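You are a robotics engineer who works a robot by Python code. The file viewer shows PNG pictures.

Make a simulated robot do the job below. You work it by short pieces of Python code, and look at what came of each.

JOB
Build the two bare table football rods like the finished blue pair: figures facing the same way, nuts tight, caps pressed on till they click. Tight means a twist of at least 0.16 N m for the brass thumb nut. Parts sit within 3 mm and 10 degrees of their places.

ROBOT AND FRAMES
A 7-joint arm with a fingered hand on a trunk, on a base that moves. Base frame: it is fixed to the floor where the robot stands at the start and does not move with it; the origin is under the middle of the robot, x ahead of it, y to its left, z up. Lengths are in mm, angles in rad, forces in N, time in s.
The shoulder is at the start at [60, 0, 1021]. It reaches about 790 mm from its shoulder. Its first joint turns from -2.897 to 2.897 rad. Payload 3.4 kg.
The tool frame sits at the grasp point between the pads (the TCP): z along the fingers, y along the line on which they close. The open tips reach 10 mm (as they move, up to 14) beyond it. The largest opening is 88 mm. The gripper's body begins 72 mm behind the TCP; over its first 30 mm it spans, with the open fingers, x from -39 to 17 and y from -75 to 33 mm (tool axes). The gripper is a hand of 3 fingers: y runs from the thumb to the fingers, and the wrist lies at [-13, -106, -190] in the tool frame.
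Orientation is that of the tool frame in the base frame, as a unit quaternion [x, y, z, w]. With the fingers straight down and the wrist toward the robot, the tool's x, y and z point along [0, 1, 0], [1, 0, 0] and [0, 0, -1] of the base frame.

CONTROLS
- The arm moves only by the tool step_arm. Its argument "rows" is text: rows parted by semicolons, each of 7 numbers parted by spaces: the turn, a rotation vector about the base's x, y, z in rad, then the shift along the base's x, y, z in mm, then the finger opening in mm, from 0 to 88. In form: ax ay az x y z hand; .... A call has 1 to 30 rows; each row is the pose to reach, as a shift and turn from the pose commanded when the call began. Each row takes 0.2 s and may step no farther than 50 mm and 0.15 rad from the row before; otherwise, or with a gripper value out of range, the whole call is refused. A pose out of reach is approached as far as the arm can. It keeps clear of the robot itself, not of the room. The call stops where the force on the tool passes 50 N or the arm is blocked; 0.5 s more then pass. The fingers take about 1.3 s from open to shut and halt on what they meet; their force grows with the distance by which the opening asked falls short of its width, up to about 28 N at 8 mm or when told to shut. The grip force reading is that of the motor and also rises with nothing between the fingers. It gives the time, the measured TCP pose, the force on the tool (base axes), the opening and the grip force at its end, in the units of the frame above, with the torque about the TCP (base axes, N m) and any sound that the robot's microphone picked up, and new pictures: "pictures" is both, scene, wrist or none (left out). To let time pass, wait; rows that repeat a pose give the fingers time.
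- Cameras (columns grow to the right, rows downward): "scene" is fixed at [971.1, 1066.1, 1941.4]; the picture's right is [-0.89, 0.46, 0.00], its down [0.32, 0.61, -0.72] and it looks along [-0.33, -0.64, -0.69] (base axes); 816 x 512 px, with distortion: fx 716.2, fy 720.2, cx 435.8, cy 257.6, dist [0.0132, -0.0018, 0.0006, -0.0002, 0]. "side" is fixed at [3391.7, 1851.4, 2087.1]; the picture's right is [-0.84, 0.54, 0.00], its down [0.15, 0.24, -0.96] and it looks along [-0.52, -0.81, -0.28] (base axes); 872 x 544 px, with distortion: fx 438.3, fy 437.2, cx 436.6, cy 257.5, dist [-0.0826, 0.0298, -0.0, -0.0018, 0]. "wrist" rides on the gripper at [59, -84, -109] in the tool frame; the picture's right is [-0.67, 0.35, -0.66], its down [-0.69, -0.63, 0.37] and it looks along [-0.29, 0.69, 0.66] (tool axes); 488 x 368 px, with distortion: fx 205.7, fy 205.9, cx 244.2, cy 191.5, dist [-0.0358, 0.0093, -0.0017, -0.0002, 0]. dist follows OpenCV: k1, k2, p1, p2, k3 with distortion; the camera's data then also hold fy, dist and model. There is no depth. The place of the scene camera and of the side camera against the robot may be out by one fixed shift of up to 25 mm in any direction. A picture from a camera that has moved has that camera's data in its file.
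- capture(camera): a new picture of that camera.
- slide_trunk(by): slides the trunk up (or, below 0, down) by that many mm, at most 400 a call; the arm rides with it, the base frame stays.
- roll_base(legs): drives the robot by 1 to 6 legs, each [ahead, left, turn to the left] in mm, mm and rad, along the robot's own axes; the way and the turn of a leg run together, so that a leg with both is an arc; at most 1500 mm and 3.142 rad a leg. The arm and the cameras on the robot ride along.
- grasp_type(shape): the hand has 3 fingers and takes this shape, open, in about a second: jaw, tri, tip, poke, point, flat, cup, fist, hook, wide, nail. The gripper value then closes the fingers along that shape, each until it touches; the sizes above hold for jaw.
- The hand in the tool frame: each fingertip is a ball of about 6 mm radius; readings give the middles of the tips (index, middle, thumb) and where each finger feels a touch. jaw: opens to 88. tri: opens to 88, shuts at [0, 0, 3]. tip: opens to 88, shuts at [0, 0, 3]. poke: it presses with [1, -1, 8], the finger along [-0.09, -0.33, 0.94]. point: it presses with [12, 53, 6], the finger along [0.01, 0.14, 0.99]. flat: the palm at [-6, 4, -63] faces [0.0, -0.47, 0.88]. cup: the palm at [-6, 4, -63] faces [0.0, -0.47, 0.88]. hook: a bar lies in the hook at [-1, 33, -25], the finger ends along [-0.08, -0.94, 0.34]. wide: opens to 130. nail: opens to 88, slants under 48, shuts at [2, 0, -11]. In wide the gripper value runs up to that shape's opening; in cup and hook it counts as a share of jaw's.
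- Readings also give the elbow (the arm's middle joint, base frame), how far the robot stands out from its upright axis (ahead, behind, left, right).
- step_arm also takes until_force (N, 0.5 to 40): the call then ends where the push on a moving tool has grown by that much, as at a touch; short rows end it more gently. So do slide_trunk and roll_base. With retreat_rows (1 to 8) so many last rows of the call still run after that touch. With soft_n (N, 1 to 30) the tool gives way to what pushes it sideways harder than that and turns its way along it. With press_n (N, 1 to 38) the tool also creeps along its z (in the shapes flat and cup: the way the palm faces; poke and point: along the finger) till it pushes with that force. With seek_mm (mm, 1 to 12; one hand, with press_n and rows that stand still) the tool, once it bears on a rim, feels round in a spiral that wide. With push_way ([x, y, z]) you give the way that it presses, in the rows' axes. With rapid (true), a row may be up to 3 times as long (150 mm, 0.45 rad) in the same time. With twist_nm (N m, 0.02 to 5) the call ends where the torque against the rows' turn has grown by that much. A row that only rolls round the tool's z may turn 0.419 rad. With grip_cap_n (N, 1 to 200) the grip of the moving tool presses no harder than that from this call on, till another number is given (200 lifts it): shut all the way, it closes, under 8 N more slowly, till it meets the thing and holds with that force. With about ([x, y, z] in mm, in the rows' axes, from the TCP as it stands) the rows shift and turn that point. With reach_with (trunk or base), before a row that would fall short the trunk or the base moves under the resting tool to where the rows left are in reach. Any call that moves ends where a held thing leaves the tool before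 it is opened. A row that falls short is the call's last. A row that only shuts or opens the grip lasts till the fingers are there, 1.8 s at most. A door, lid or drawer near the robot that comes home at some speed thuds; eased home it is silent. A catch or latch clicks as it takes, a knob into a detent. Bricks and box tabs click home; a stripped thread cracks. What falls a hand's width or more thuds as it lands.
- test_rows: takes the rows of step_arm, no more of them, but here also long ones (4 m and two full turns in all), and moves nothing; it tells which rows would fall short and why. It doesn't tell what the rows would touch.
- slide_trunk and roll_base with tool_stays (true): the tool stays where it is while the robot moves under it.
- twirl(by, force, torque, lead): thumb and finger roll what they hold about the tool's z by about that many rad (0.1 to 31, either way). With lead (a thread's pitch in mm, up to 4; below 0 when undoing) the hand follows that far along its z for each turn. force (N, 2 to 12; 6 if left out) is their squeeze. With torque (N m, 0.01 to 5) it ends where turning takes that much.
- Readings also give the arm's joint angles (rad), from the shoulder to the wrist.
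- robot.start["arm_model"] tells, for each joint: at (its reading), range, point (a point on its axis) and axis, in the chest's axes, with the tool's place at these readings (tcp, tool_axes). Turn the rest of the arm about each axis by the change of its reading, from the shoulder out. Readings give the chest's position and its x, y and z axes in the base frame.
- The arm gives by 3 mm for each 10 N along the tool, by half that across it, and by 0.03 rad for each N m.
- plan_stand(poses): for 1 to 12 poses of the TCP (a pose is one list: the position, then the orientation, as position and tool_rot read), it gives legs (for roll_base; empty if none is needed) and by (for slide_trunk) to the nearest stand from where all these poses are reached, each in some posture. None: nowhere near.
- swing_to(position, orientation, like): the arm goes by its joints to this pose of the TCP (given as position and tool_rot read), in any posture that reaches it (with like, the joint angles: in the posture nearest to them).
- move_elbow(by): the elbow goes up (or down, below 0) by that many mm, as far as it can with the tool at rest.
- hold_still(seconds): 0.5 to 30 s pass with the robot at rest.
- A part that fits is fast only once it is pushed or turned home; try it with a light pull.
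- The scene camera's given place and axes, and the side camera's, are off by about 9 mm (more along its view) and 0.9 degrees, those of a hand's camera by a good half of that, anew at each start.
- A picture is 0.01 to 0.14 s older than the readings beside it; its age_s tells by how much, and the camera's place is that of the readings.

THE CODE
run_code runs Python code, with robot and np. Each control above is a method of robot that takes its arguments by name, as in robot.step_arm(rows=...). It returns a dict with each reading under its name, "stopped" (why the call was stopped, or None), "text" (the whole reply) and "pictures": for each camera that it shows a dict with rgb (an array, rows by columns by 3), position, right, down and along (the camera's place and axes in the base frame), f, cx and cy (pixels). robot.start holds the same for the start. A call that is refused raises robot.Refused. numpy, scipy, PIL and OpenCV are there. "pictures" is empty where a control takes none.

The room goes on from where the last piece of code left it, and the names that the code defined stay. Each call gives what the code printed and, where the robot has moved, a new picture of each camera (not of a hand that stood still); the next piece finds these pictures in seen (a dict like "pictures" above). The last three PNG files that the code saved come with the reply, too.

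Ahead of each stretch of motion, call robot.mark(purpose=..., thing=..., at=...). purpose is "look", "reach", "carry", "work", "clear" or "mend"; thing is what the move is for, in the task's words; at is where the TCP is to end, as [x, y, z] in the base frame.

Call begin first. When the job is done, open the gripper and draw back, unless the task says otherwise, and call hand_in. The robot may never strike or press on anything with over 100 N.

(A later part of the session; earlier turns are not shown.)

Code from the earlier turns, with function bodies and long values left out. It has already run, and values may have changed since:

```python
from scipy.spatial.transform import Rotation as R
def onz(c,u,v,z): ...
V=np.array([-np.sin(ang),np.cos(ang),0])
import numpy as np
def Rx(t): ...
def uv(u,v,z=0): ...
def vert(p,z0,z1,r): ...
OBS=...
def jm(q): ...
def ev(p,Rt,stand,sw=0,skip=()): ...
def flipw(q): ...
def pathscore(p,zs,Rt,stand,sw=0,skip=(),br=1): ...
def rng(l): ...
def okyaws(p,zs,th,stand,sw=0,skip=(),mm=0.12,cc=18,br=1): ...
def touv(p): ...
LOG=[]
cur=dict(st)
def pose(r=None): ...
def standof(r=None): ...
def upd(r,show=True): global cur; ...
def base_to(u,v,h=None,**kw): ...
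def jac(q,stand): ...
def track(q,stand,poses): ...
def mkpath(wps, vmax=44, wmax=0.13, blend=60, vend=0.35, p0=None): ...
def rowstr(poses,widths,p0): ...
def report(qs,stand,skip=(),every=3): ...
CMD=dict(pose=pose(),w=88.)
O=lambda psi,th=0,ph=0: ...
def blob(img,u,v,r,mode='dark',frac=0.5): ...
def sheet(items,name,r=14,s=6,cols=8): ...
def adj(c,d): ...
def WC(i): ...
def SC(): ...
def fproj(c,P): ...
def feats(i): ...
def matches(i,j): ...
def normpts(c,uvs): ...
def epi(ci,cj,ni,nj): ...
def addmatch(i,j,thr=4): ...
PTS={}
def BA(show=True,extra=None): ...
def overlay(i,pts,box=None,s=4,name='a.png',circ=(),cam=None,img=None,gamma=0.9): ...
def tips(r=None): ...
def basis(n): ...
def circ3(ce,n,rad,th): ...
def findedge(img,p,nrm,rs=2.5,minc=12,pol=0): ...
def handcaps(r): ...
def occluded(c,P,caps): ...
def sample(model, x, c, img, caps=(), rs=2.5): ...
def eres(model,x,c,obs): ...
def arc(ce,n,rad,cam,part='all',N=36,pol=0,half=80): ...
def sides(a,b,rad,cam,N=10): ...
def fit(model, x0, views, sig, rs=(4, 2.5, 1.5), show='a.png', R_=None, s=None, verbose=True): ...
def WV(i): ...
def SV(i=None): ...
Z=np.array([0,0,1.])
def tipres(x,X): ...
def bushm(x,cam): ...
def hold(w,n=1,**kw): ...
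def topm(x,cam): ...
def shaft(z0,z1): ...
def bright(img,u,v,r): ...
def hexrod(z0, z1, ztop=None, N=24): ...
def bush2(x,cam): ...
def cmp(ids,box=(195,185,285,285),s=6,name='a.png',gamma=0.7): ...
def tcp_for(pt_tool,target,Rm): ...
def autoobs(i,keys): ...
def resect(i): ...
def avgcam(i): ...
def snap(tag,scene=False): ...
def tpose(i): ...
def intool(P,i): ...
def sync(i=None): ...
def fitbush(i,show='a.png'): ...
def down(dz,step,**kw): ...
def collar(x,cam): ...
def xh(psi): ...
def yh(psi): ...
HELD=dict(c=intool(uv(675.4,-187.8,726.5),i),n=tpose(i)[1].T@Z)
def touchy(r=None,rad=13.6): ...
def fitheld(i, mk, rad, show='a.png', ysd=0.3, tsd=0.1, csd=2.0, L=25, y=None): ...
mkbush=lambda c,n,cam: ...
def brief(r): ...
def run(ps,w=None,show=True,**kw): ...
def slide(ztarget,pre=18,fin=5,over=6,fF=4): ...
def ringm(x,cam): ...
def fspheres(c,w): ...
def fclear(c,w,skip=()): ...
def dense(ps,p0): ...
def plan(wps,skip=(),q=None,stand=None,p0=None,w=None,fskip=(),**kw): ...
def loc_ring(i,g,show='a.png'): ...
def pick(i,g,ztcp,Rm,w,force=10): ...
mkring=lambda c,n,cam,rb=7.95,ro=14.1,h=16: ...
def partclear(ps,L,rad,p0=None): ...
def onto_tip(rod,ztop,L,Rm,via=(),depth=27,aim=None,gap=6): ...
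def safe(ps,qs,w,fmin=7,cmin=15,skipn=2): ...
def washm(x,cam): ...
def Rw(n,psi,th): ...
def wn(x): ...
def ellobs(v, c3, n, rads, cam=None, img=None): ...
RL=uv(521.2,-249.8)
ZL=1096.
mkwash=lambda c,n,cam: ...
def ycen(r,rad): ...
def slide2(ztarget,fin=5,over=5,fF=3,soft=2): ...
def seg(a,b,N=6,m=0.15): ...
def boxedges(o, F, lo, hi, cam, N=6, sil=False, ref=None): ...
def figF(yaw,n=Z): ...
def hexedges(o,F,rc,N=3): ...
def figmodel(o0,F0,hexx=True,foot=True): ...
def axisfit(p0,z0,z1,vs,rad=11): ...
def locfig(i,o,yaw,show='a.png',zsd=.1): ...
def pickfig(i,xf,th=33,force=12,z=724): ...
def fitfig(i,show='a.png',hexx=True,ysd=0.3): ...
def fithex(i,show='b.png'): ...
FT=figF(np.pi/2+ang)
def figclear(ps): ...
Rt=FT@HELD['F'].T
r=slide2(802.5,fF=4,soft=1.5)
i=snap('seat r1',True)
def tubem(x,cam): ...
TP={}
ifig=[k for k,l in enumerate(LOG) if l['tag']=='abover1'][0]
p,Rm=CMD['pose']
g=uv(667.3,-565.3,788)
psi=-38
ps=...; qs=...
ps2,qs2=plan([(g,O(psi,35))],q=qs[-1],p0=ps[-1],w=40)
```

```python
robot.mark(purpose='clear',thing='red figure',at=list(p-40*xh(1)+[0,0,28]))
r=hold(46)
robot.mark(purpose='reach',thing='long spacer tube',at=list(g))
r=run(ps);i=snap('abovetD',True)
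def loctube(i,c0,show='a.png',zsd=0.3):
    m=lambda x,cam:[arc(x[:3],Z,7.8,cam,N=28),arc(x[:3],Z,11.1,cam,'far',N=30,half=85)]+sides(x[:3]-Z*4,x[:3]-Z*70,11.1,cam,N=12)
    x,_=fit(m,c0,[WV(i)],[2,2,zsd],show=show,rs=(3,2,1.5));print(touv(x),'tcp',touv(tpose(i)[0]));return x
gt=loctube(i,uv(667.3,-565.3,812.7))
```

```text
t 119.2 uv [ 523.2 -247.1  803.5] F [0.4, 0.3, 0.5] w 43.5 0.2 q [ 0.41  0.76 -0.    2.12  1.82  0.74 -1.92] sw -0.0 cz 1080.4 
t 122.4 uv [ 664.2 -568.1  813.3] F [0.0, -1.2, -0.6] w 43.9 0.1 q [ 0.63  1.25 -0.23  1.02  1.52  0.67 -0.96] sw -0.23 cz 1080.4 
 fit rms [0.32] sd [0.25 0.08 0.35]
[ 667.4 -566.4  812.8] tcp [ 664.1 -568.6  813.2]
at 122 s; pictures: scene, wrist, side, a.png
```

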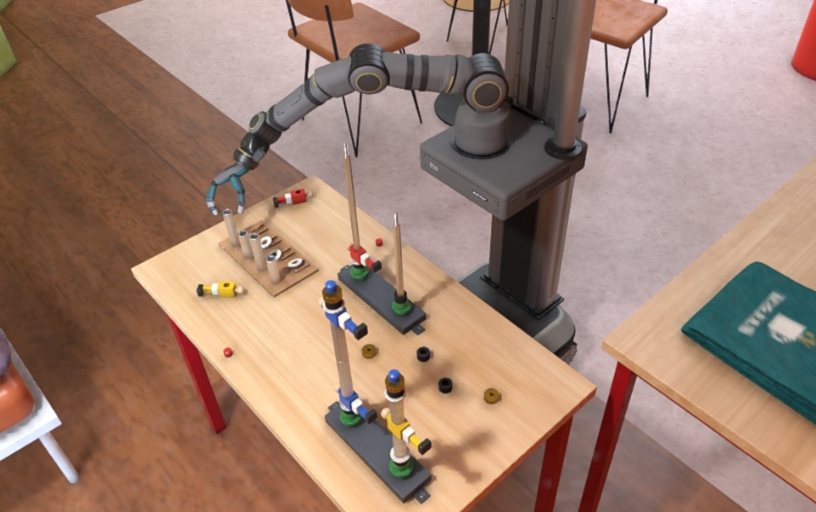

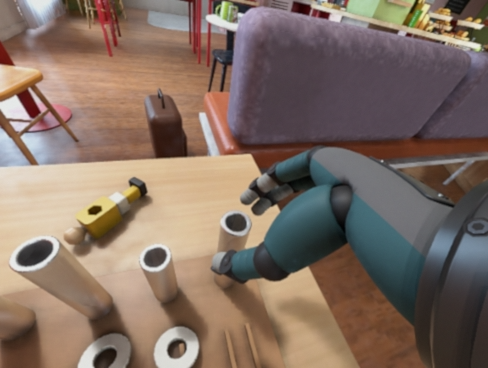

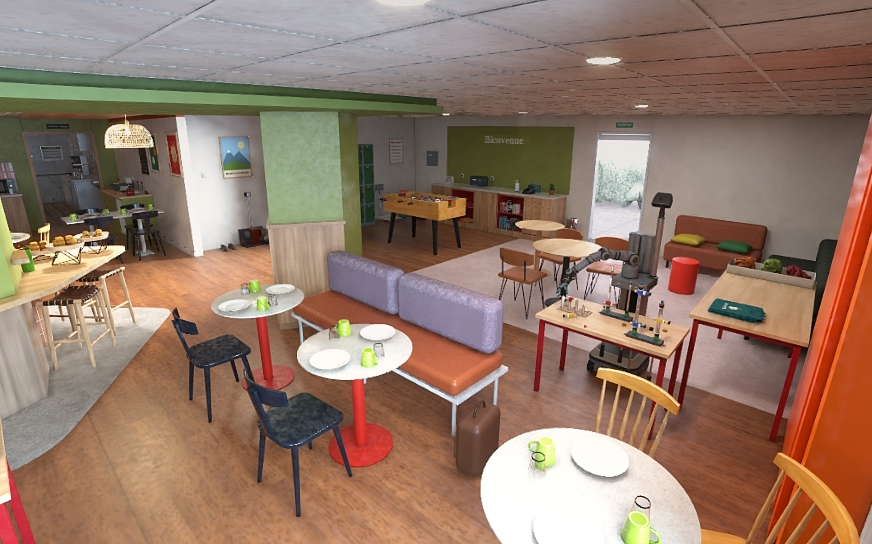

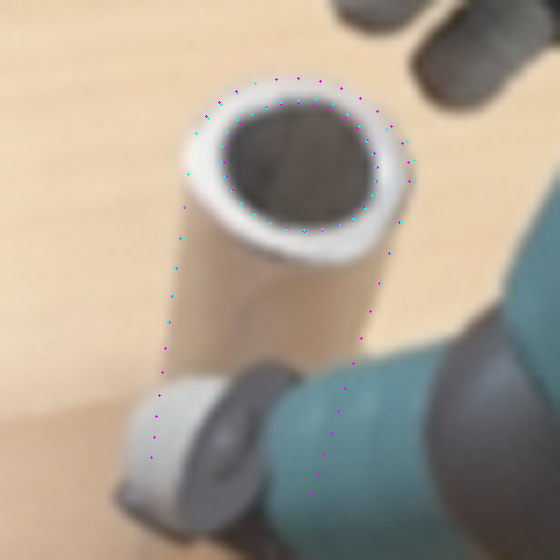

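```python
def picktube(i,gt,psi,below=25,th=35,force=10):
    sync(i);g=gt-Z*below+1.2*yh(psi)
    r=run(mkpath([(g,O(psi,th))],vmax=18,p0=CMD['pose']),w=34)
    r=hold(0,grip_cap_n=force);print('   tips',r['fingertips'],'touch',r.get('touch'));j=snap('griptube')
    HELD.clear();HELD.update(c=intool(gt,j),n=tpose(j)[1].T@Z);return j
def mktube(L):
    return lambda c,n,cam:[arc(c,n,7.8,cam,N=28),arc(c,n,11.1,cam,'far',N=24,half=85),arc(c-n*L,n,11.1,cam,'near',N=24,half=70)]+sides(c-n*3,c-n*(L-3),11.1,cam,N=30)
def fittube(i,L,show='a.png',scene=True,below=25):
    p,Rm=tpose(i);n0=HELD['n'];e1=np.array([0,1.,0]);e2=np.cross(e1,n0);y0=ycen(LOG[i]['r'],11)
    m0=HELD['c']-below*n0;m0[1]=y0;mk=mktube(L)
    def un(x):n=n0+x[3]*e1+x[4]*e2;return n/np.linalg.norm(n)
    def m(x,cam):
        n=un(x);c=p+Rm@(x[:3]+below*n)
        if np.linalg.norm(cam-p)>500:c=c+x[5:8]
        return mk(c,Rm@n,cam)
    vs=[WV(i)]+([(SC(),LOG[i]['s']['rgb'],handcaps(LOG[i]['r']))] if scene and 's' in LOG[i] else [])
    x,_=fit(m,np.r_[m0,0,0,0,0,0],vs,[1.5,.15,1.5,.1,.1,.7,.7,.7],show=show,rs=(5,3,2,1.5))
    HELD['n']=un(x);HELD['c']=x[:3]+below*HELD['n'];n=Rm@HELD['n'];top=p+Rm@HELD['c']
    print('ytouch',round(y0,2),'top',touv(top),'bottom',touv(top-L*n),'tool',HELD['c'].round(2),'lean',np.degrees([np.arctan2(HELD['n'][0],-HELD['n'][2]),np.arcsin(HELD['n'][1])]).round(1),'tcp',touv(p),x[5:].round(1))
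j=picktube(i,uv(667.4,-566.1,812.7),psi);fittube(j,105,show='b.png')
del OBS['tD']
robot.mark(purpose='carry',thing='long spacer tube onto the long rod',at=[RL[0],RL[1],889])
sync(j);p,Rm=CMD['pose']
r=run([(p+Z*d,Rm) for d in (8,22,42,66,85)]);i=snap('lifttD',True);print(r['fingertips'],r.get('touch'));fittube(i,105)
```

```text
t 123.6 uv [ 668.  -566.4  788.1] F [-0.8, -0.6, 0.6] w 34.7 0.0 q [ 0.63  1.33 -0.22  0.96  1.53  0.64 -0.96] sw -0.22 cz 1080.4 
t 125.1 uv [ 667.8 -566.7  788.2] F [0.0, 0.7, -0.5] w 18.1 9.5 q [ 0.64  1.33 -0.22  0.96  1.53  0.64 -0.96] sw -0.22 cz 1080.4 
   tips [[5.7, 14.0, 2.9], [-9.1, 14.6, 3.3], [0.0, -15.6, 2.3]] touch [[4.6, 10.8, 2.2], [-7.2, 9.6, 5.0], [0.4, -11.5, 3.9]]
 fit rms [0.4] sd [0.23 0.35 0.43 0.   0.   0.7  0.7  0.7 ]
ytouch -0.06 top [ 666.6 -565.9  813.5] bottom [ 667.1 -565.6  708.5] tool [ 14.59  -0.98 -20.84] lean [34.6 -0.1] tcp [ 667.3 -566.5  788.1] [0. 0. 0.]
t 126.6 uv [ 668.1 -566.8  873.6] F [0.5, 0.0, -1.2] w 17.5 9.8 q [ 0.57  1.11 -0.31  1.1   1.46  0.71 -0.83] sw -0.28 cz 1080.7 
[[5.9, 14.7, 2.8], [-10.3, 13.7, 2.6], [0.0, -15.6, 2.3]] [[5.5, 9.6, 2.4], [-6.3, 11.1, 5.9], [1.6, -10.6, 3.0]]
 fit rms [0.28, 0.33] sd [0.22 0.36 0.46 0.   0.   0.37 0.71 0.72]
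ytouch 0.46 top [ 667.  -566.5  898.2] bottom [ 668.4 -565.2  793.2] tool [ 14.3   -0.73 -20.47] lean [33.9 -0.1] tcp [ 667.6 -567.   873.3] [ 0.6  0.1 -0.6]
at 127 s; pictures: scene, wrist, side, b.png, a.png
```

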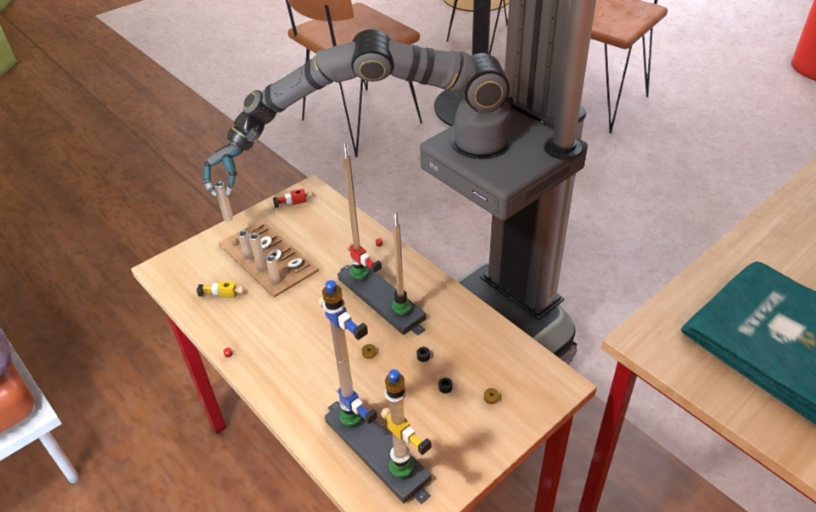

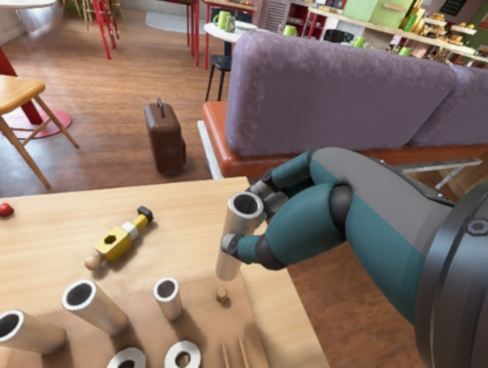

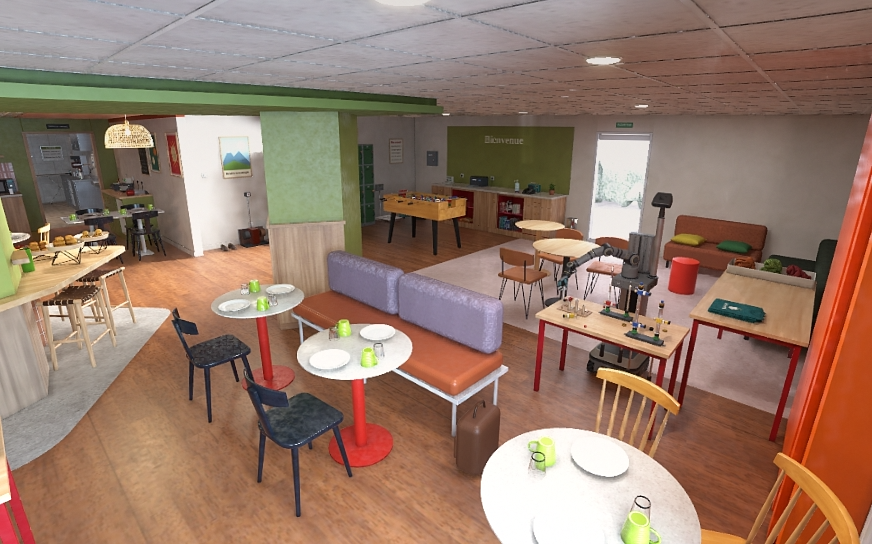

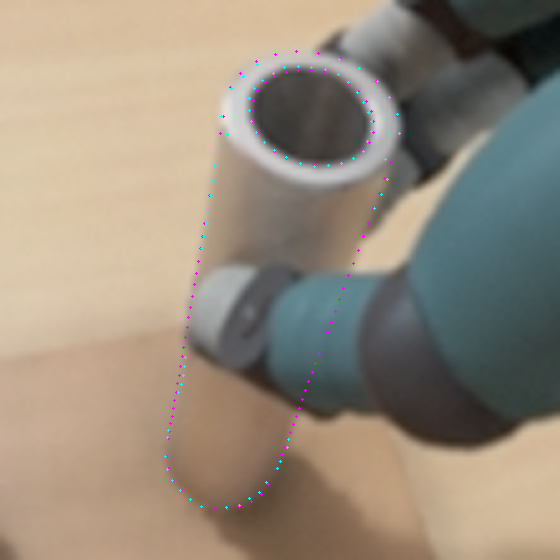

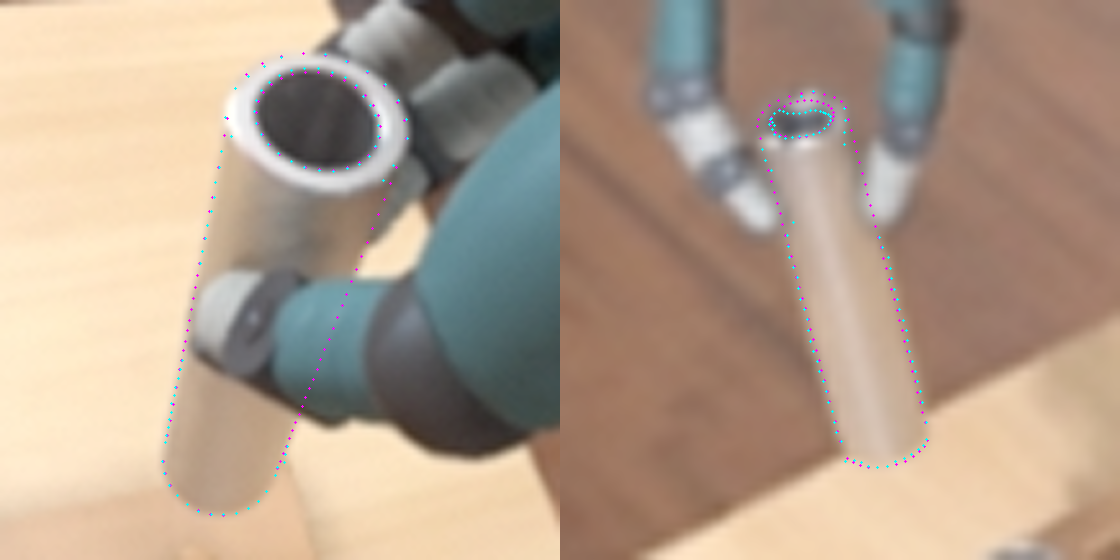

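```python
sync(i);p,Rm=CMD['pose'];Rt=O(15,33.5);a=tcp_for(HELD['c']-105*HELD['n'],RL+[0,0,ZL+20],Rt);print(touv(a))
ps,qs=plan([(uv(630,-520,960),O(-30,35)),(uv(540,-330,1205),O(8,34)),(a+Z*12-8*V,Rt),(a,Rt)],w=20,blend=50);partclear(ps,105,11)
r=run(ps);i=snap('tubeaboveL',True);print(r['fingertips'],r.get('touch'));fittube(i,105)
```

```text
[ 521.7 -249.6 1196. ]
 rows 14 minclear (143, 'L', 'hand') at 13 jm 0.59 at 10 min|q6| 0.74 end q [ 0.17  0.02 -0.26  1.64  0.85  1.33 -0.65] sw -0.01 maxdq 0.13
   fingers (85, 'L') at 13 [105, 131, 153, 174, 200, 188, 163, 139, 123, 119, 116, 103, 95, 85]
   part [36, 60, 84, 104, 132, 164, 165, 138, 112, 86, 59, 32, 27, 16] min 16
t 130.8 uv [ 522.7 -252.  1196.1] F [0.2, -0.5, -0.2] w 17.4 10.2 q [ 0.22  0.03 -0.21  1.63  0.84  1.34 -0.64] sw -0.01 cz 1080.7 
[[5.9, 14.7, 2.8], [-9.9, 12.9, 2.5], [-0.3, -15.0, 1.5]] [[5.9, 10.4, 2.4], [-7.1, 10.4, 4.8], [0.9, -10.5, 2.9]]
 fit rms [0.18, 0.4] sd [0.17 0.28 0.34 0.   0.   0.36 0.9  0.8 ]
ytouch 0.67 top [ 521.1 -251.8 1222.9] bottom [ 520.9 -249.7 1118. ] tool [ 14.6   -1.88 -22.33] lean [32.4 -0.5] tcp [ 522.8 -251.2 1196.3] [ 0.8 -0.3 -4. ]
at 131 s; pictures: scene, wrist, side, a.png
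```

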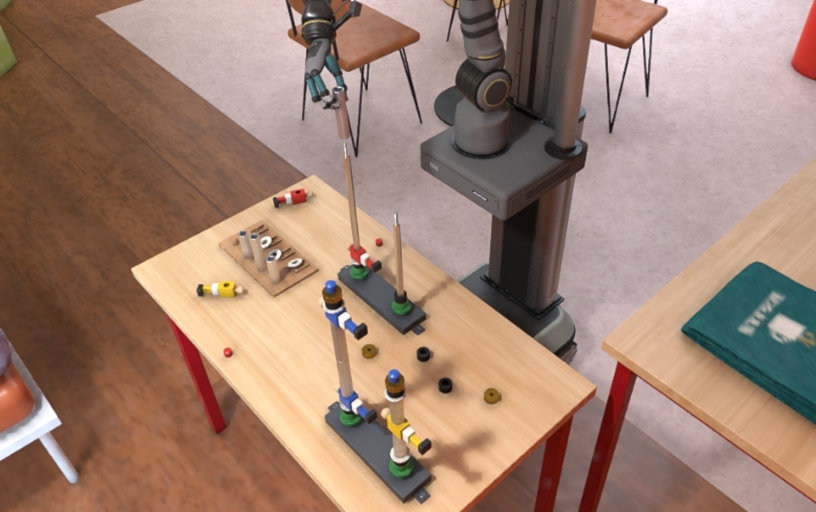

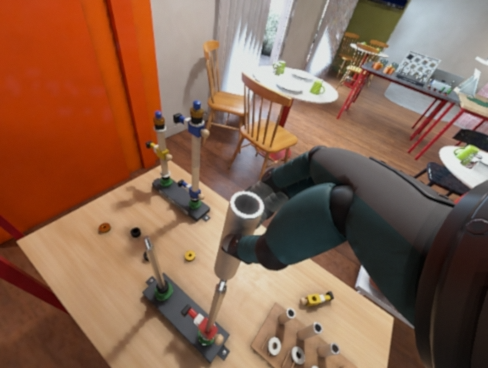

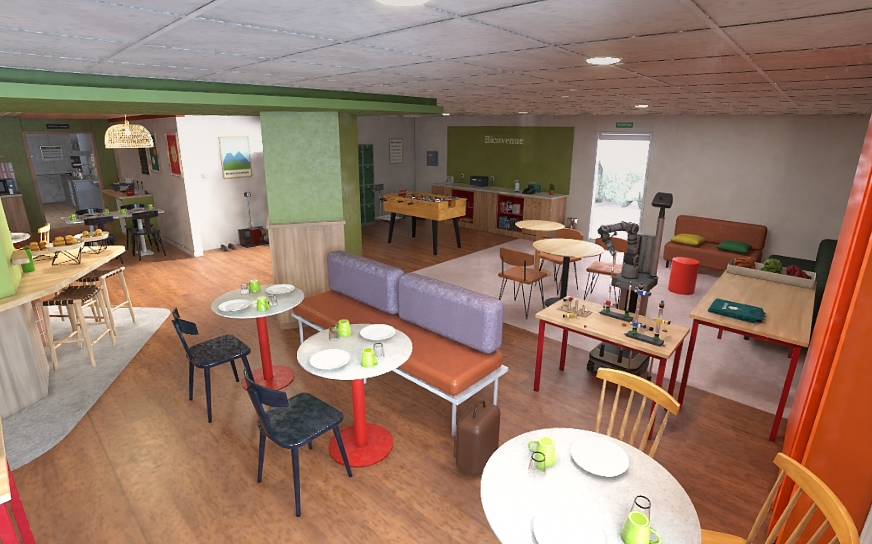

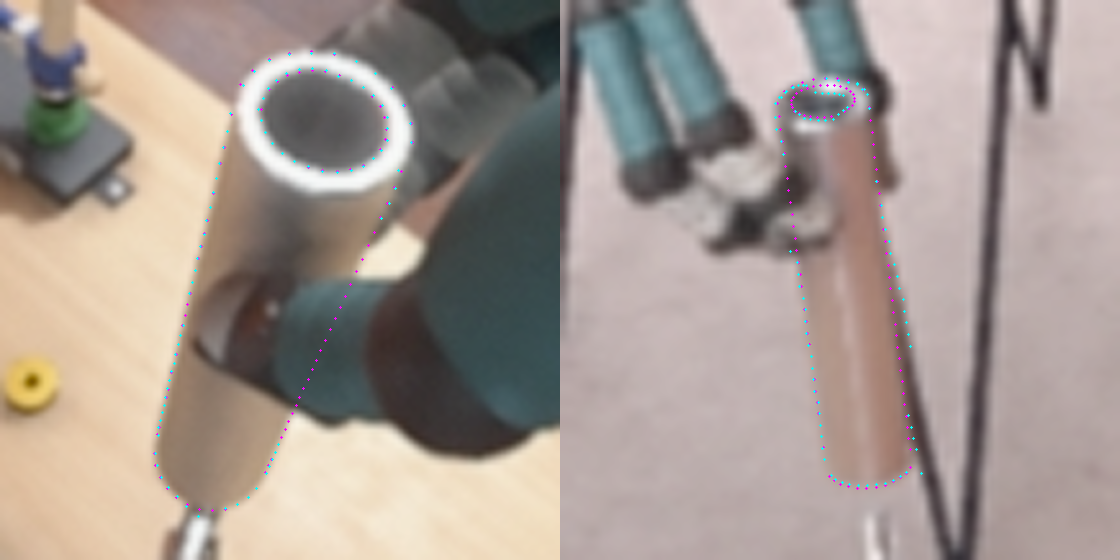

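```python
src=open('lib3.py').read()
src=src.replace("f=lambda x:np.concatenate([eres(model,x,c,o)/0.3 for (c,_,_),o in zip(views,ob)]+[(x-x0)/sig])","fs=max(1,r_/1.5);rob=lambda e:np.sign(e)*fs*np.sqrt(np.log1p((e/fs)**2))*0.6\n        f=lambda x:np.concatenate([rob(eres(model,x,c,o)/0.3) for (c,_,_),o in zip(views,ob)]+[(x-x0)/sig])")
src=src.replace("r=least_squares(f,x,loss='cauchy',f_scale=max(1,r_/1.5),x_scale=sig)","r=least_squares(f,x,x_scale=sig)")
open('lib3.py','w').write(src);exec(src)
def fittube(i,L,show='a.png',scene=True,below=25):
    p,Rm=tpose(i);n0=HELD['n'];e1=np.array([0,1.,0]);e2=np.cross(e1,n0);y0=ycen(LOG[i]['r'],11)-0.3
    m0=HELD['m'].copy() if 'm' in HELD else HELD['c']-below*n0;m0[1]=y0
    def un(x):n=n0+x[3]*e1+x[4]*e2;return n/np.linalg.norm(n)
    def m(x,cam):
        n=un(x);c=p+Rm@(x[:3]+below*n);n=Rm@n;rb,rt,ro=x[8:11]
        if np.linalg.norm(cam-p)>500:c=c+x[5:8];rb,rt,ro=7.5,11,x[11]
        return [arc(c,n,rb,cam,N=28),arc(c,n,rt,cam,'far',N=24,half=85),arc(c-n*L,n,ro,cam,'near',N=24,half=70)]+sides(c-n*3,c-n*(L-3),ro,cam,N=30)
    vs=[WV(i)]+([(SC(),LOG[i]['s']['rgb'],handcaps(LOG[i]['r']))] if scene and 's' in LOG[i] else [])
    x,_=fit(m,np.r_[m0,0,0,0,0,0,7.8,11.1,11.1,11.1],vs,[1,.3,1,.1,.1,.7,.7,.7,.3,.3,.2,.4],show=show,rs=(5,3,2,1.5),verbose=False)
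    HELD['n']=un(x);HELD['m']=x[:3];HELD['c']=x[:3]+below*HELD['n'];n=Rm@HELD['n'];top=p+Rm@HELD['c']
    print('ytouch',round(y0,2),'top',touv(top),'bottom',touv(top-L*n),'mid',x[:3].round(2),'lean',np.degrees([np.arctan2(HELD['n'][0],-HELD['n'][2]),np.arcsin(HELD['n'][1])]).round(1),'tcp',touv(p),x[5:].round(1))
HELD['m']=np.array([0.3,0,0.3]);fittube(i,105)
b=bright(LOG[i]['w']['rgb'],*fproj(WC(i),RL+[0,0,ZL])[0],5);print('tip seen at',touv(onz(WC(i),*b,ZL)))
```

```text
ytouch 0.37 top [ 523.2 -250.9 1220.5] bottom [ 522.  -249.3 1115.6] mid [0.09 0.31 0.91] lean [32.5  0.1] tcp [ 522.8 -251.2 1196.3] [-0.2  0.2 -0.3  8.2 11.2 11.3 11.4]
tip seen at [ 520.8 -252.4 1096. ]
at 131 s; pictures: a.png
```

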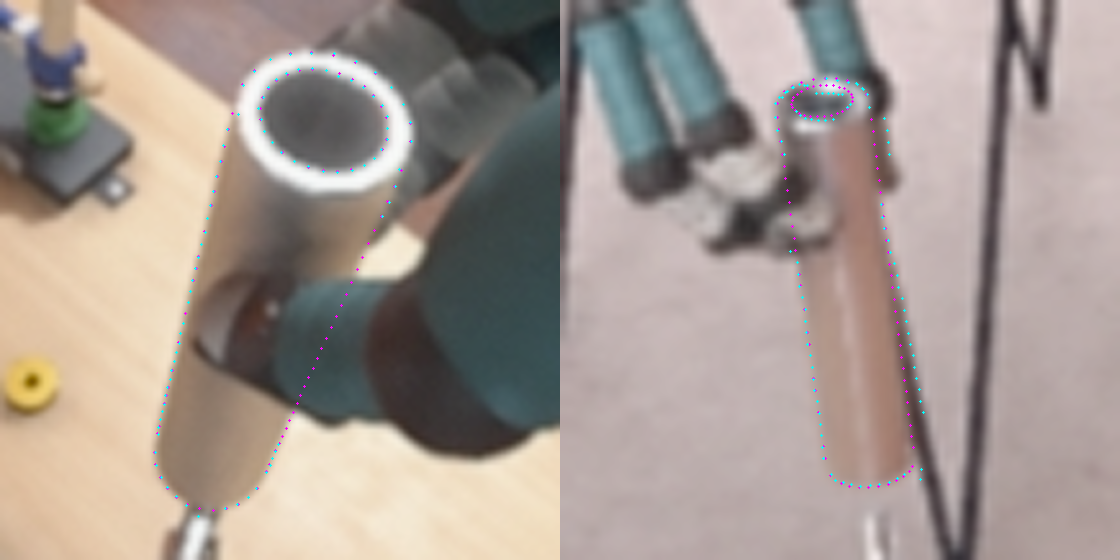

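```python
def upright(Rm):
    n=Rm@HELD['n'];ax=np.cross(n,Z);return R.from_rotvec(ax).as_matrix()@Rm
sync(i);r=onto_tip(RL,ZL,105,upright(CMD['pose'][1]),depth=26)
r=down(24,6,until_force=6,soft_n=1.5);brief(r)
assert not r['stopped']
r=slide2(889.5,fF=4,soft=1.5);i=snap('seat tD',True);brief(r)
```

```text
rows 4 minclear (101, 'L', 'hand') at 3 jm 0.71 at 0 min|q6| 1.23 end q [ 0.22  0.02 -0.21  1.78  0.87  1.23 -0.76] sw -0.0 maxdq 0.03
t 132.1 uv [ 519.6 -247.  1151.6] F [-0.4, -0.3, -0.1] w 17.4 10.0 q [ 0.22  0.02 -0.21  1.78  0.87  1.23 -0.76] sw -0.0 cz 1080.7 
t 133.5 uv [ 520.6 -248.1 1127.3] F [0.3, -0.9, -1.1] w 17.4 10.3 q [ 0.22  0.03 -0.21  1.84  0.9   1.18 -0.83] sw -0.01 cz 1080.7 
   stop: - | sound: [] tips [[5.9, 14.7, 2.8], [-9.9, 12.9, 2.5], [-0.3, -15.0, 1.5]] touch [[5.0, 10.5, 3.2], [-7.4, 11.1, 5.9], [1.5, -10.0, 2.6]]
 rows 9 minclear (17, 'L', 'hand') at 3 jm 0.48 at 6 min|q6| 0.89 end q [ 0.3   0.51 -0.15  2.08  1.36  0.89 -1.59] sw -0.07 maxdq 0.11
t 135.9 uv [ 520.8 -251.   894.2] F [0.3, 0.2, -1.0] w 17.2 10.4 q [ 0.31  0.51 -0.13  2.08  1.35  0.89 -1.59] sw -0.07 cz 1080.7 
t 137.1 uv [ 520.3 -248.8  890.1] F [-0.4, -0.9, 0.6] w 17.4 9.2 q [ 0.31  0.52 -0.13  2.08  1.36  0.89 -1.6 ] sw -0.07 cz 1080.6 | STOP stopped in row 3: the force on the tool changed by as much as was asked; the commanded pos
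   stop: stopped in row 3: the force on the tool  | sound: [] tips [[6.5, 12.7, 3.4], [-10.3, 13.4, 1.3], [0.1, -14.8, 2.0]] touch [[5.4, 9.9, 2.6], [-7.3, 11.9, 6.2], [0.4, -11.0, 2.3]]
at 137 s; pictures: scene, wrist, side
```

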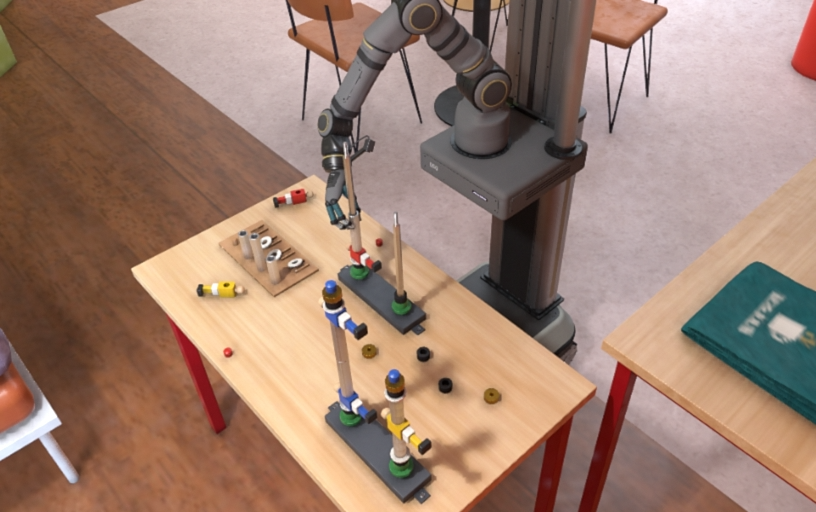

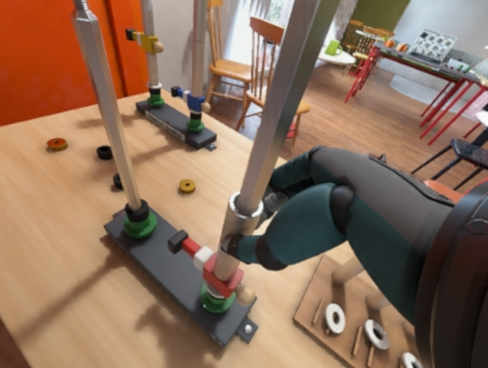

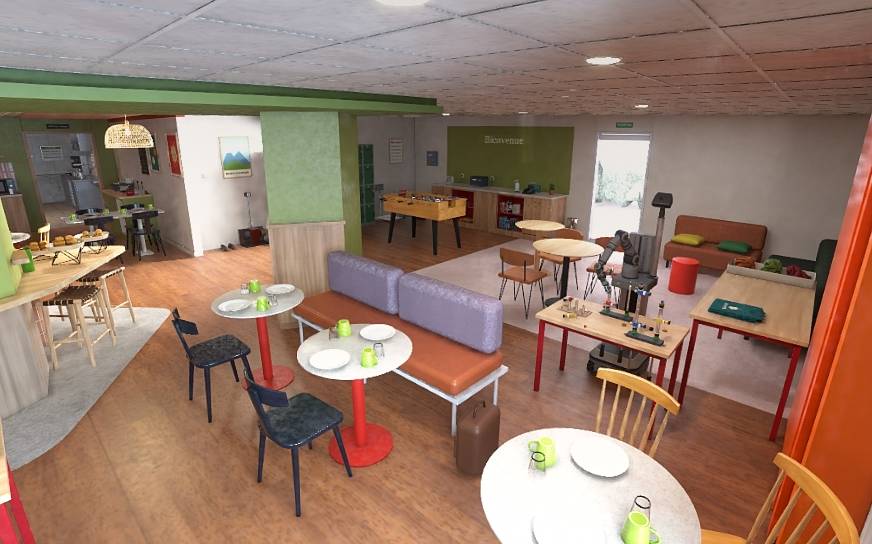

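```python
OBS['Ltube']=vert(RL,800,908,11)
sync(i);p,Rm=CMD['pose'];gt0=uv(669.4,-446.2,812.7);g=gt0-Z*25;psi=-25
ps,qs=plan([(p-48*xh(15)+[0,0,2],O(12,33)),(uv(590,-420,865),O(-10,35)),(g+[0,0,50]-20*xh(psi),O(psi,35)),(g+[0,0,26]-4*xh(psi),O(psi,35))],w=44,blend=35)
ps2,qs2=plan([(g,O(psi,35))],q=qs[-1],p0=ps[-1],w=36)
safe(ps,qs,44,skipn=1)
robot.mark(purpose='clear',thing='long spacer tube',at=list(p-48*xh(15)))
r=hold(44)
robot.mark(purpose='reach',thing='second long spacer tube',at=list(g))
r=run(ps);i=snap('abovetB');gt=loctube(i,gt0)
```

```text
rows 9 minclear (38, 'L', 'hand') at 0 jm 0.53 at 0 min|q6| 0.69 end q [ 0.48  1.09 -0.19  1.34  1.63  0.69 -1.23] sw -0.17 maxdq 0.13
   fingers (10, 'Ltube') at 0 [15, 47, 79, 85, 54, 30, 22, 17, 11]
 rows 2 minclear (31, 'tB', 'hand') at 1 jm 0.89 at 1 min|q6| 0.67 end q [ 0.48  1.17 -0.17  1.3   1.67  0.67 -1.28] sw -0.16 maxdq 0.03
   fingers (6, 'tB') at 0 [6, 6]
t 138.8 uv [ 520.4 -248.3  889.9] F [-0.5, -0.3, -0.2] w 42.7 0.1 q [ 0.31  0.52 -0.13  2.08  1.36  0.89 -1.6 ] sw -0.07 cz 1080.7 
t 141.6 uv [ 670.  -449.5  814.2] F [-0.2, -0.3, -0.3] w 43.0 0.0 q [ 0.49  1.1  -0.17  1.32  1.6   0.68 -1.21] sw -0.15 cz 1080.7 
 fit rms [0.25] sd [0.25 0.1  0.29]
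[ 668.5 -445.4  812.8] tcp [ 668.8 -450.1  814.3]
at 142 s; pictures: scene, wrist, side, a.png
```

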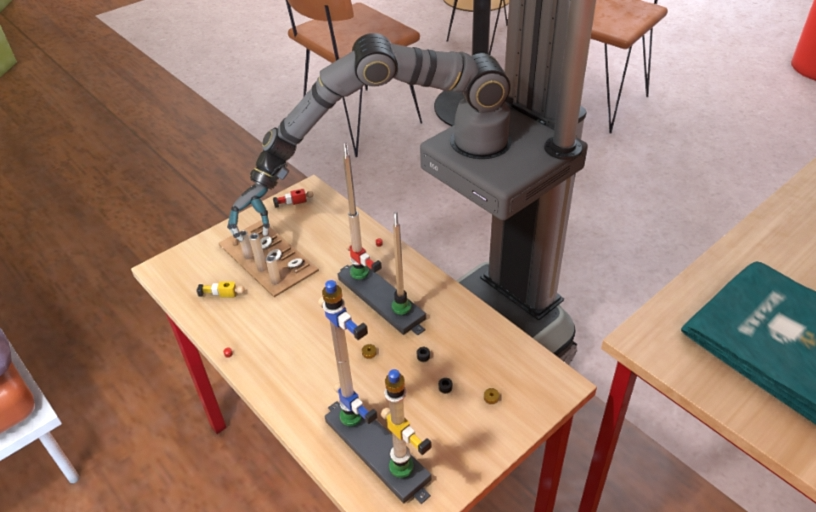

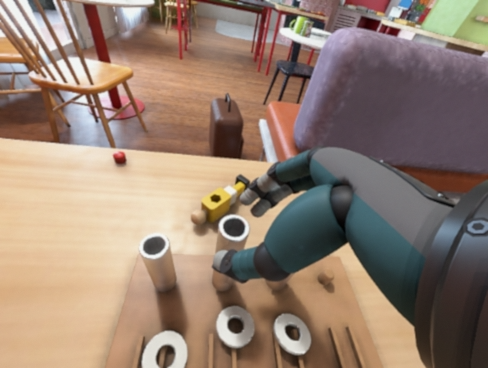

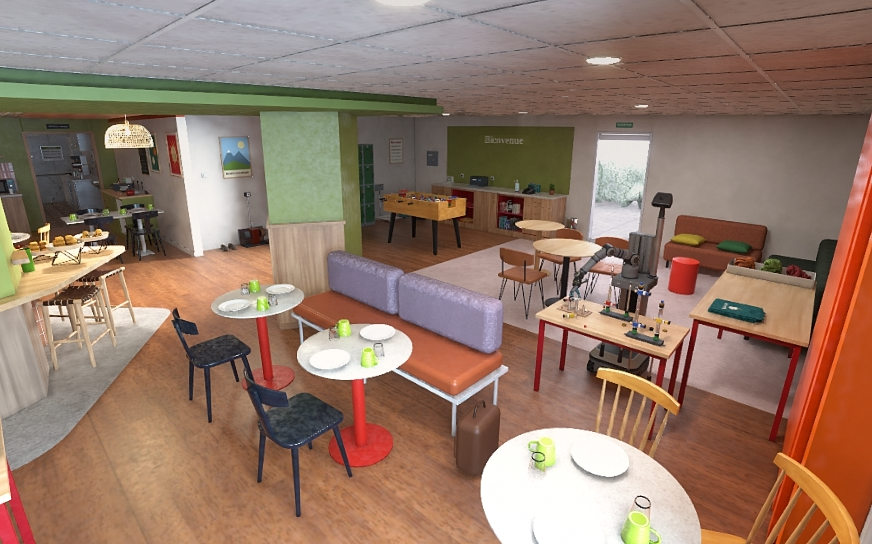

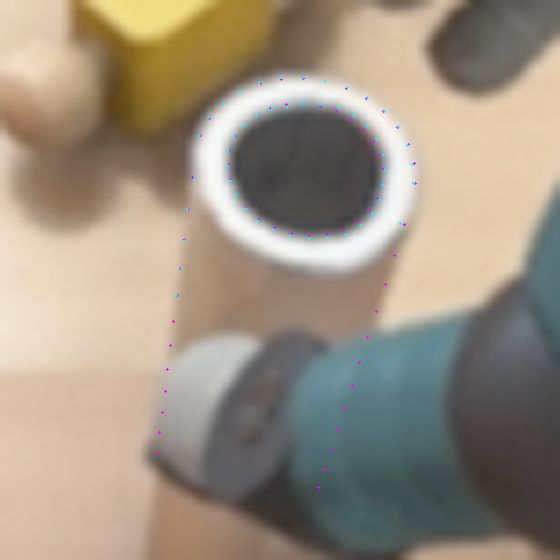

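```python
j=picktube(i,uv(668.8,-445.7,812.7),psi);del OBS['tB']
robot.mark(purpose='carry',thing='second long spacer tube onto the long rod',at=[RL[0],RL[1],994])
sync(j);p,Rm=CMD['pose'];Rt=O(12,32.5);HELD['n']=O(12,32.5).T@Z;HELD['m']=np.array([0.2,0.2,0.6]);HELD['c']=HELD['m']+25*HELD['n'];a=tcp_for(HELD['c']-105*HELD['n'],RL+[0,0,ZL+20],Rt);print(touv(a))
ps,qs=plan([(p+Z*110,Rm),(uv(545,-320,1205),O(5,33)),(a+Z*12-8*V,Rt),(a,Rt)],w=20,blend=50);partclear(ps,105,11)
print([touv(p_).tolist() for p_,_ in ps[:4]])
r=run(ps);i=snap('tubeaboveL',True);print(r['fingertips'],r.get('touch'));fittube(i,105)
```

```text
t 142.7 uv [ 669.7 -446.4  786.7] F [0.0, 0.3, 1.0] w 33.9 0.1 q [ 0.49  1.16 -0.16  1.3   1.66  0.66 -1.27] sw -0.15 cz 1077.6 
t 144.2 uv [ 669.6 -446.5  786.5] F [0.7, 0.3, 0.8] w 16.9 9.3 q [ 0.49  1.16 -0.16  1.3   1.66  0.66 -1.27] sw -0.15 cz 1077.6 
   tips [[6.6, 13.7, 3.5], [-10.2, 10.9, 2.8], [0.1, -16.1, 2.3]] touch [[5.0, 9.4, 3.1], [-7.4, 9.0, 3.7], [0.4, -12.0, 2.6]]
[ 521.1 -250.3 1196.4]
 rows 14 minclear (64, 'tC', 'hand') at 0 jm 0.66 at 11 min|q6| 0.67 end q [ 0.14 -0.02 -0.28  1.67  0.81  1.29 -0.6 ] sw 0.01 maxdq 0.12
   fingers (26, 'tC') at 0 [35, 67, 106, 144, 175, 155, 135, 115, 100, 100, 110, 104, 96, 85]
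   part [35, 35, 41, 71, 106, 144, 140, 119, 98, 78, 57, 33, 27, 16] min 16
[[669.3, -446.7, 810.8], [669.2, -446.6, 854.2], [664.8, -442.1, 895.9], [653.8, -430.9, 935.2]]
t 148.1 uv [ 521.5 -249.8 1196.5] F [-0.2, -0.5, -0.2] w 16.3 9.6 q [ 0.16 -0.02 -0.26  1.68  0.83  1.28 -0.61] sw 0.01 cz 1080.7 
[[4.6, 13.2, 2.5], [-9.5, 12.5, 3.1], [0.0, -15.2, 2.3]] [[5.2, 10.6, 3.3], [-6.7, 9.3, 4.8], [1.2, -11.0, 2.5]]
ytouch -0.23 top [ 521.7 -252.4 1221.8] bottom [ 519.2 -240.7 1117.5] mid [ 0.55 -0.4   0.14] lean [26.4  0.2] tcp [ 521.6 -250.1 1196.8] [-0.2 -0.2  0.3  8.2 11.3 11.4 11.3]
at 148 s; pictures: scene, wrist, side, a.png
```

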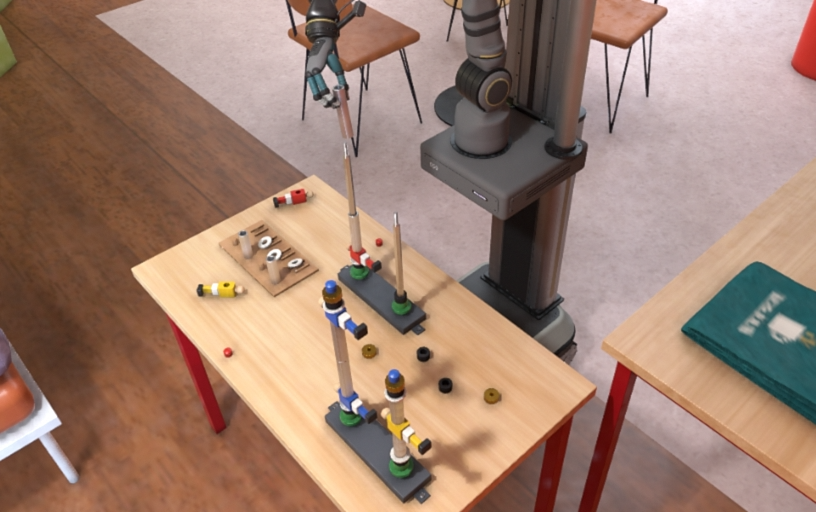

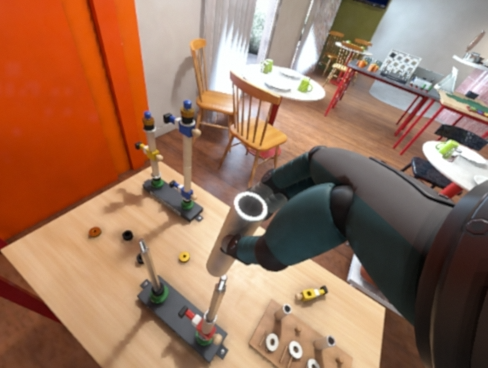

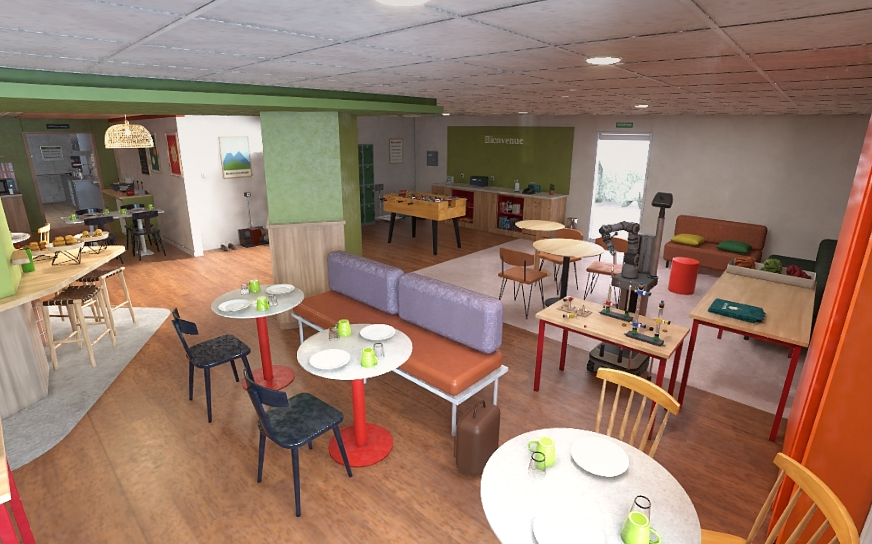

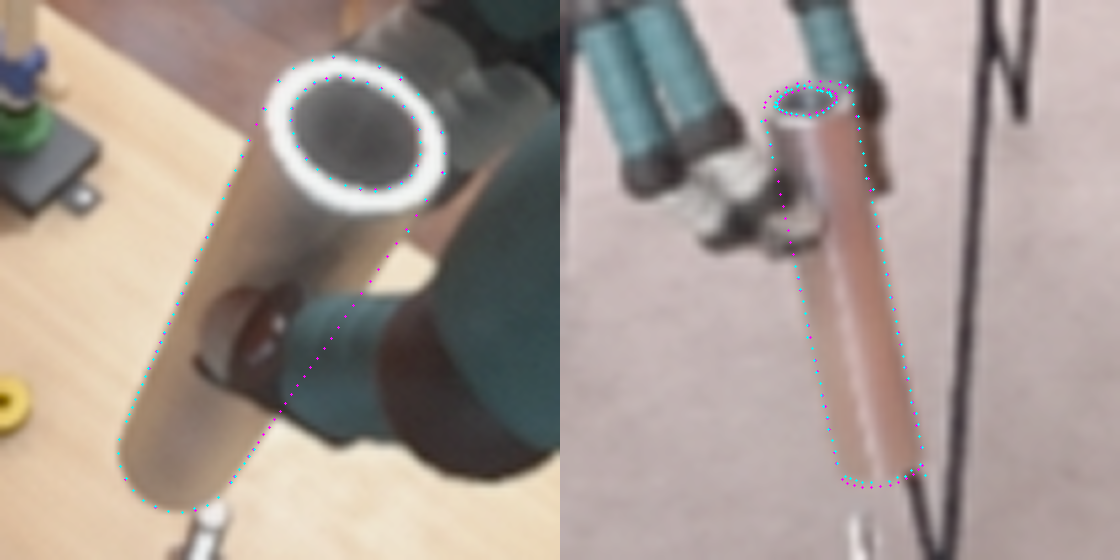

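```python
sync(i);r=onto_tip(RL,ZL,105,upright(CMD['pose'][1]),depth=26,gap=8)
r=down(24,6,until_force=6,soft_n=1.5);brief(r)
assert not r['stopped']
def slide3(ztarget,dth,s0,s1,fin=5,over=5,fF=4,soft=1.5):
    p,Rm=CMD['pose'];dz=pose()[0][2]-(ztarget+fin);ps=mkpath([(p-[0,0,dz],Rm)],vmax=28,p0=CMD['pose'])
    ps=[(a,R.from_rotvec(Rm[:,1]*np.radians(dth)*np.clip((p[2]-a[2]-s0)/(s1-s0),0,1)).as_matrix()@Rm) for a,_ in ps]
    print('lean',[round(np.degrees(np.arcsin(b[2,0])),1) for a,b in ps])
    qs=track(np.array(cur['joint angles']),standof(),ps);c_,m_=report(qs,standof());assert c_>8 and m_>0.03
    r=run(ps,soft_n=soft)
    if r['stopped']:return r
    return down(pose()[0][2]-ztarget+over,4,until_force=fF,soft_n=soft)
r=slide3(994.5,4,15,70);i=snap('seat tB',True);brief(r)
```

```text
rows 5 minclear (102, 'L', 'hand') at 4 jm 0.74 at 4 min|q6| 1.11 end q [ 0.14 -0.05 -0.24  1.83  0.77  1.11 -0.7 ] sw 0.02 maxdq 0.05
t 149.6 uv [ 522.6 -248.4 1148.3] F [-1.2, -0.8, -1.4] w 16.3 10.0 q [ 0.14 -0.05 -0.24  1.82  0.77  1.11 -0.7 ] sw 0.01 cz 1080.7 
t 151.1 uv [ 522.2 -249.9 1125.2] F [0.2, 0.0, -0.5] w 16.3 10.1 q [ 0.14 -0.04 -0.24  1.89  0.8   1.06 -0.77] sw 0.01 cz 1080.7 
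   stop: - | sound: [] tips [[4.6, 13.2, 2.5], [-9.5, 12.5, 3.1], [0.0, -15.2, 2.3]] touch [[4.7, 10.3, 2.7], [-6.8, 8.9, 5.4], [0.8, -10.9, 2.1]]
lean [np.float64(26.4), np.float64(28.4), np.float64(30.4), np.float64(30.4), np.float64(30.4), np.float64(30.4)]
 rows 6 minclear (15, 'L', 'hand') at 3 jm 0.47 at 5 min|q6| 0.92 end q [ 0.18  0.18 -0.26  2.1   1.12  0.92 -1.2 ] sw -0.05 maxdq 0.1
t 153.0 uv [ 522.5 -250.3  998.9] F [0.3, -0.9, -1.1] w 16.3 10.1 q [ 0.18  0.18 -0.25  2.09  1.12  0.91 -1.2 ] sw -0.05 cz 1080.7 
t 154.3 uv [ 521.8 -249.8  991.5] F [0.9, -0.7, 2.2] w 16.5 9.6 q [ 0.18  0.2  -0.24  2.1   1.14  0.9  -1.23] sw -0.05 cz 1080.7 | STOP stopped in row 3: the force on the tool changed by as much as was asked; the commanded pos
   stop: stopped in row 3: the force on the tool  | sound: [] tips [[4.6, 13.2, 2.5], [-9.5, 12.5, 3.1], [1.2, -15.3, 2.4]] touch [[5.0, 9.2, 3.0], [-6.5, 9.0, 6.4], [1.1, -10.6, 2.2]]
at 154 s; pictures: scene, wrist, side
```

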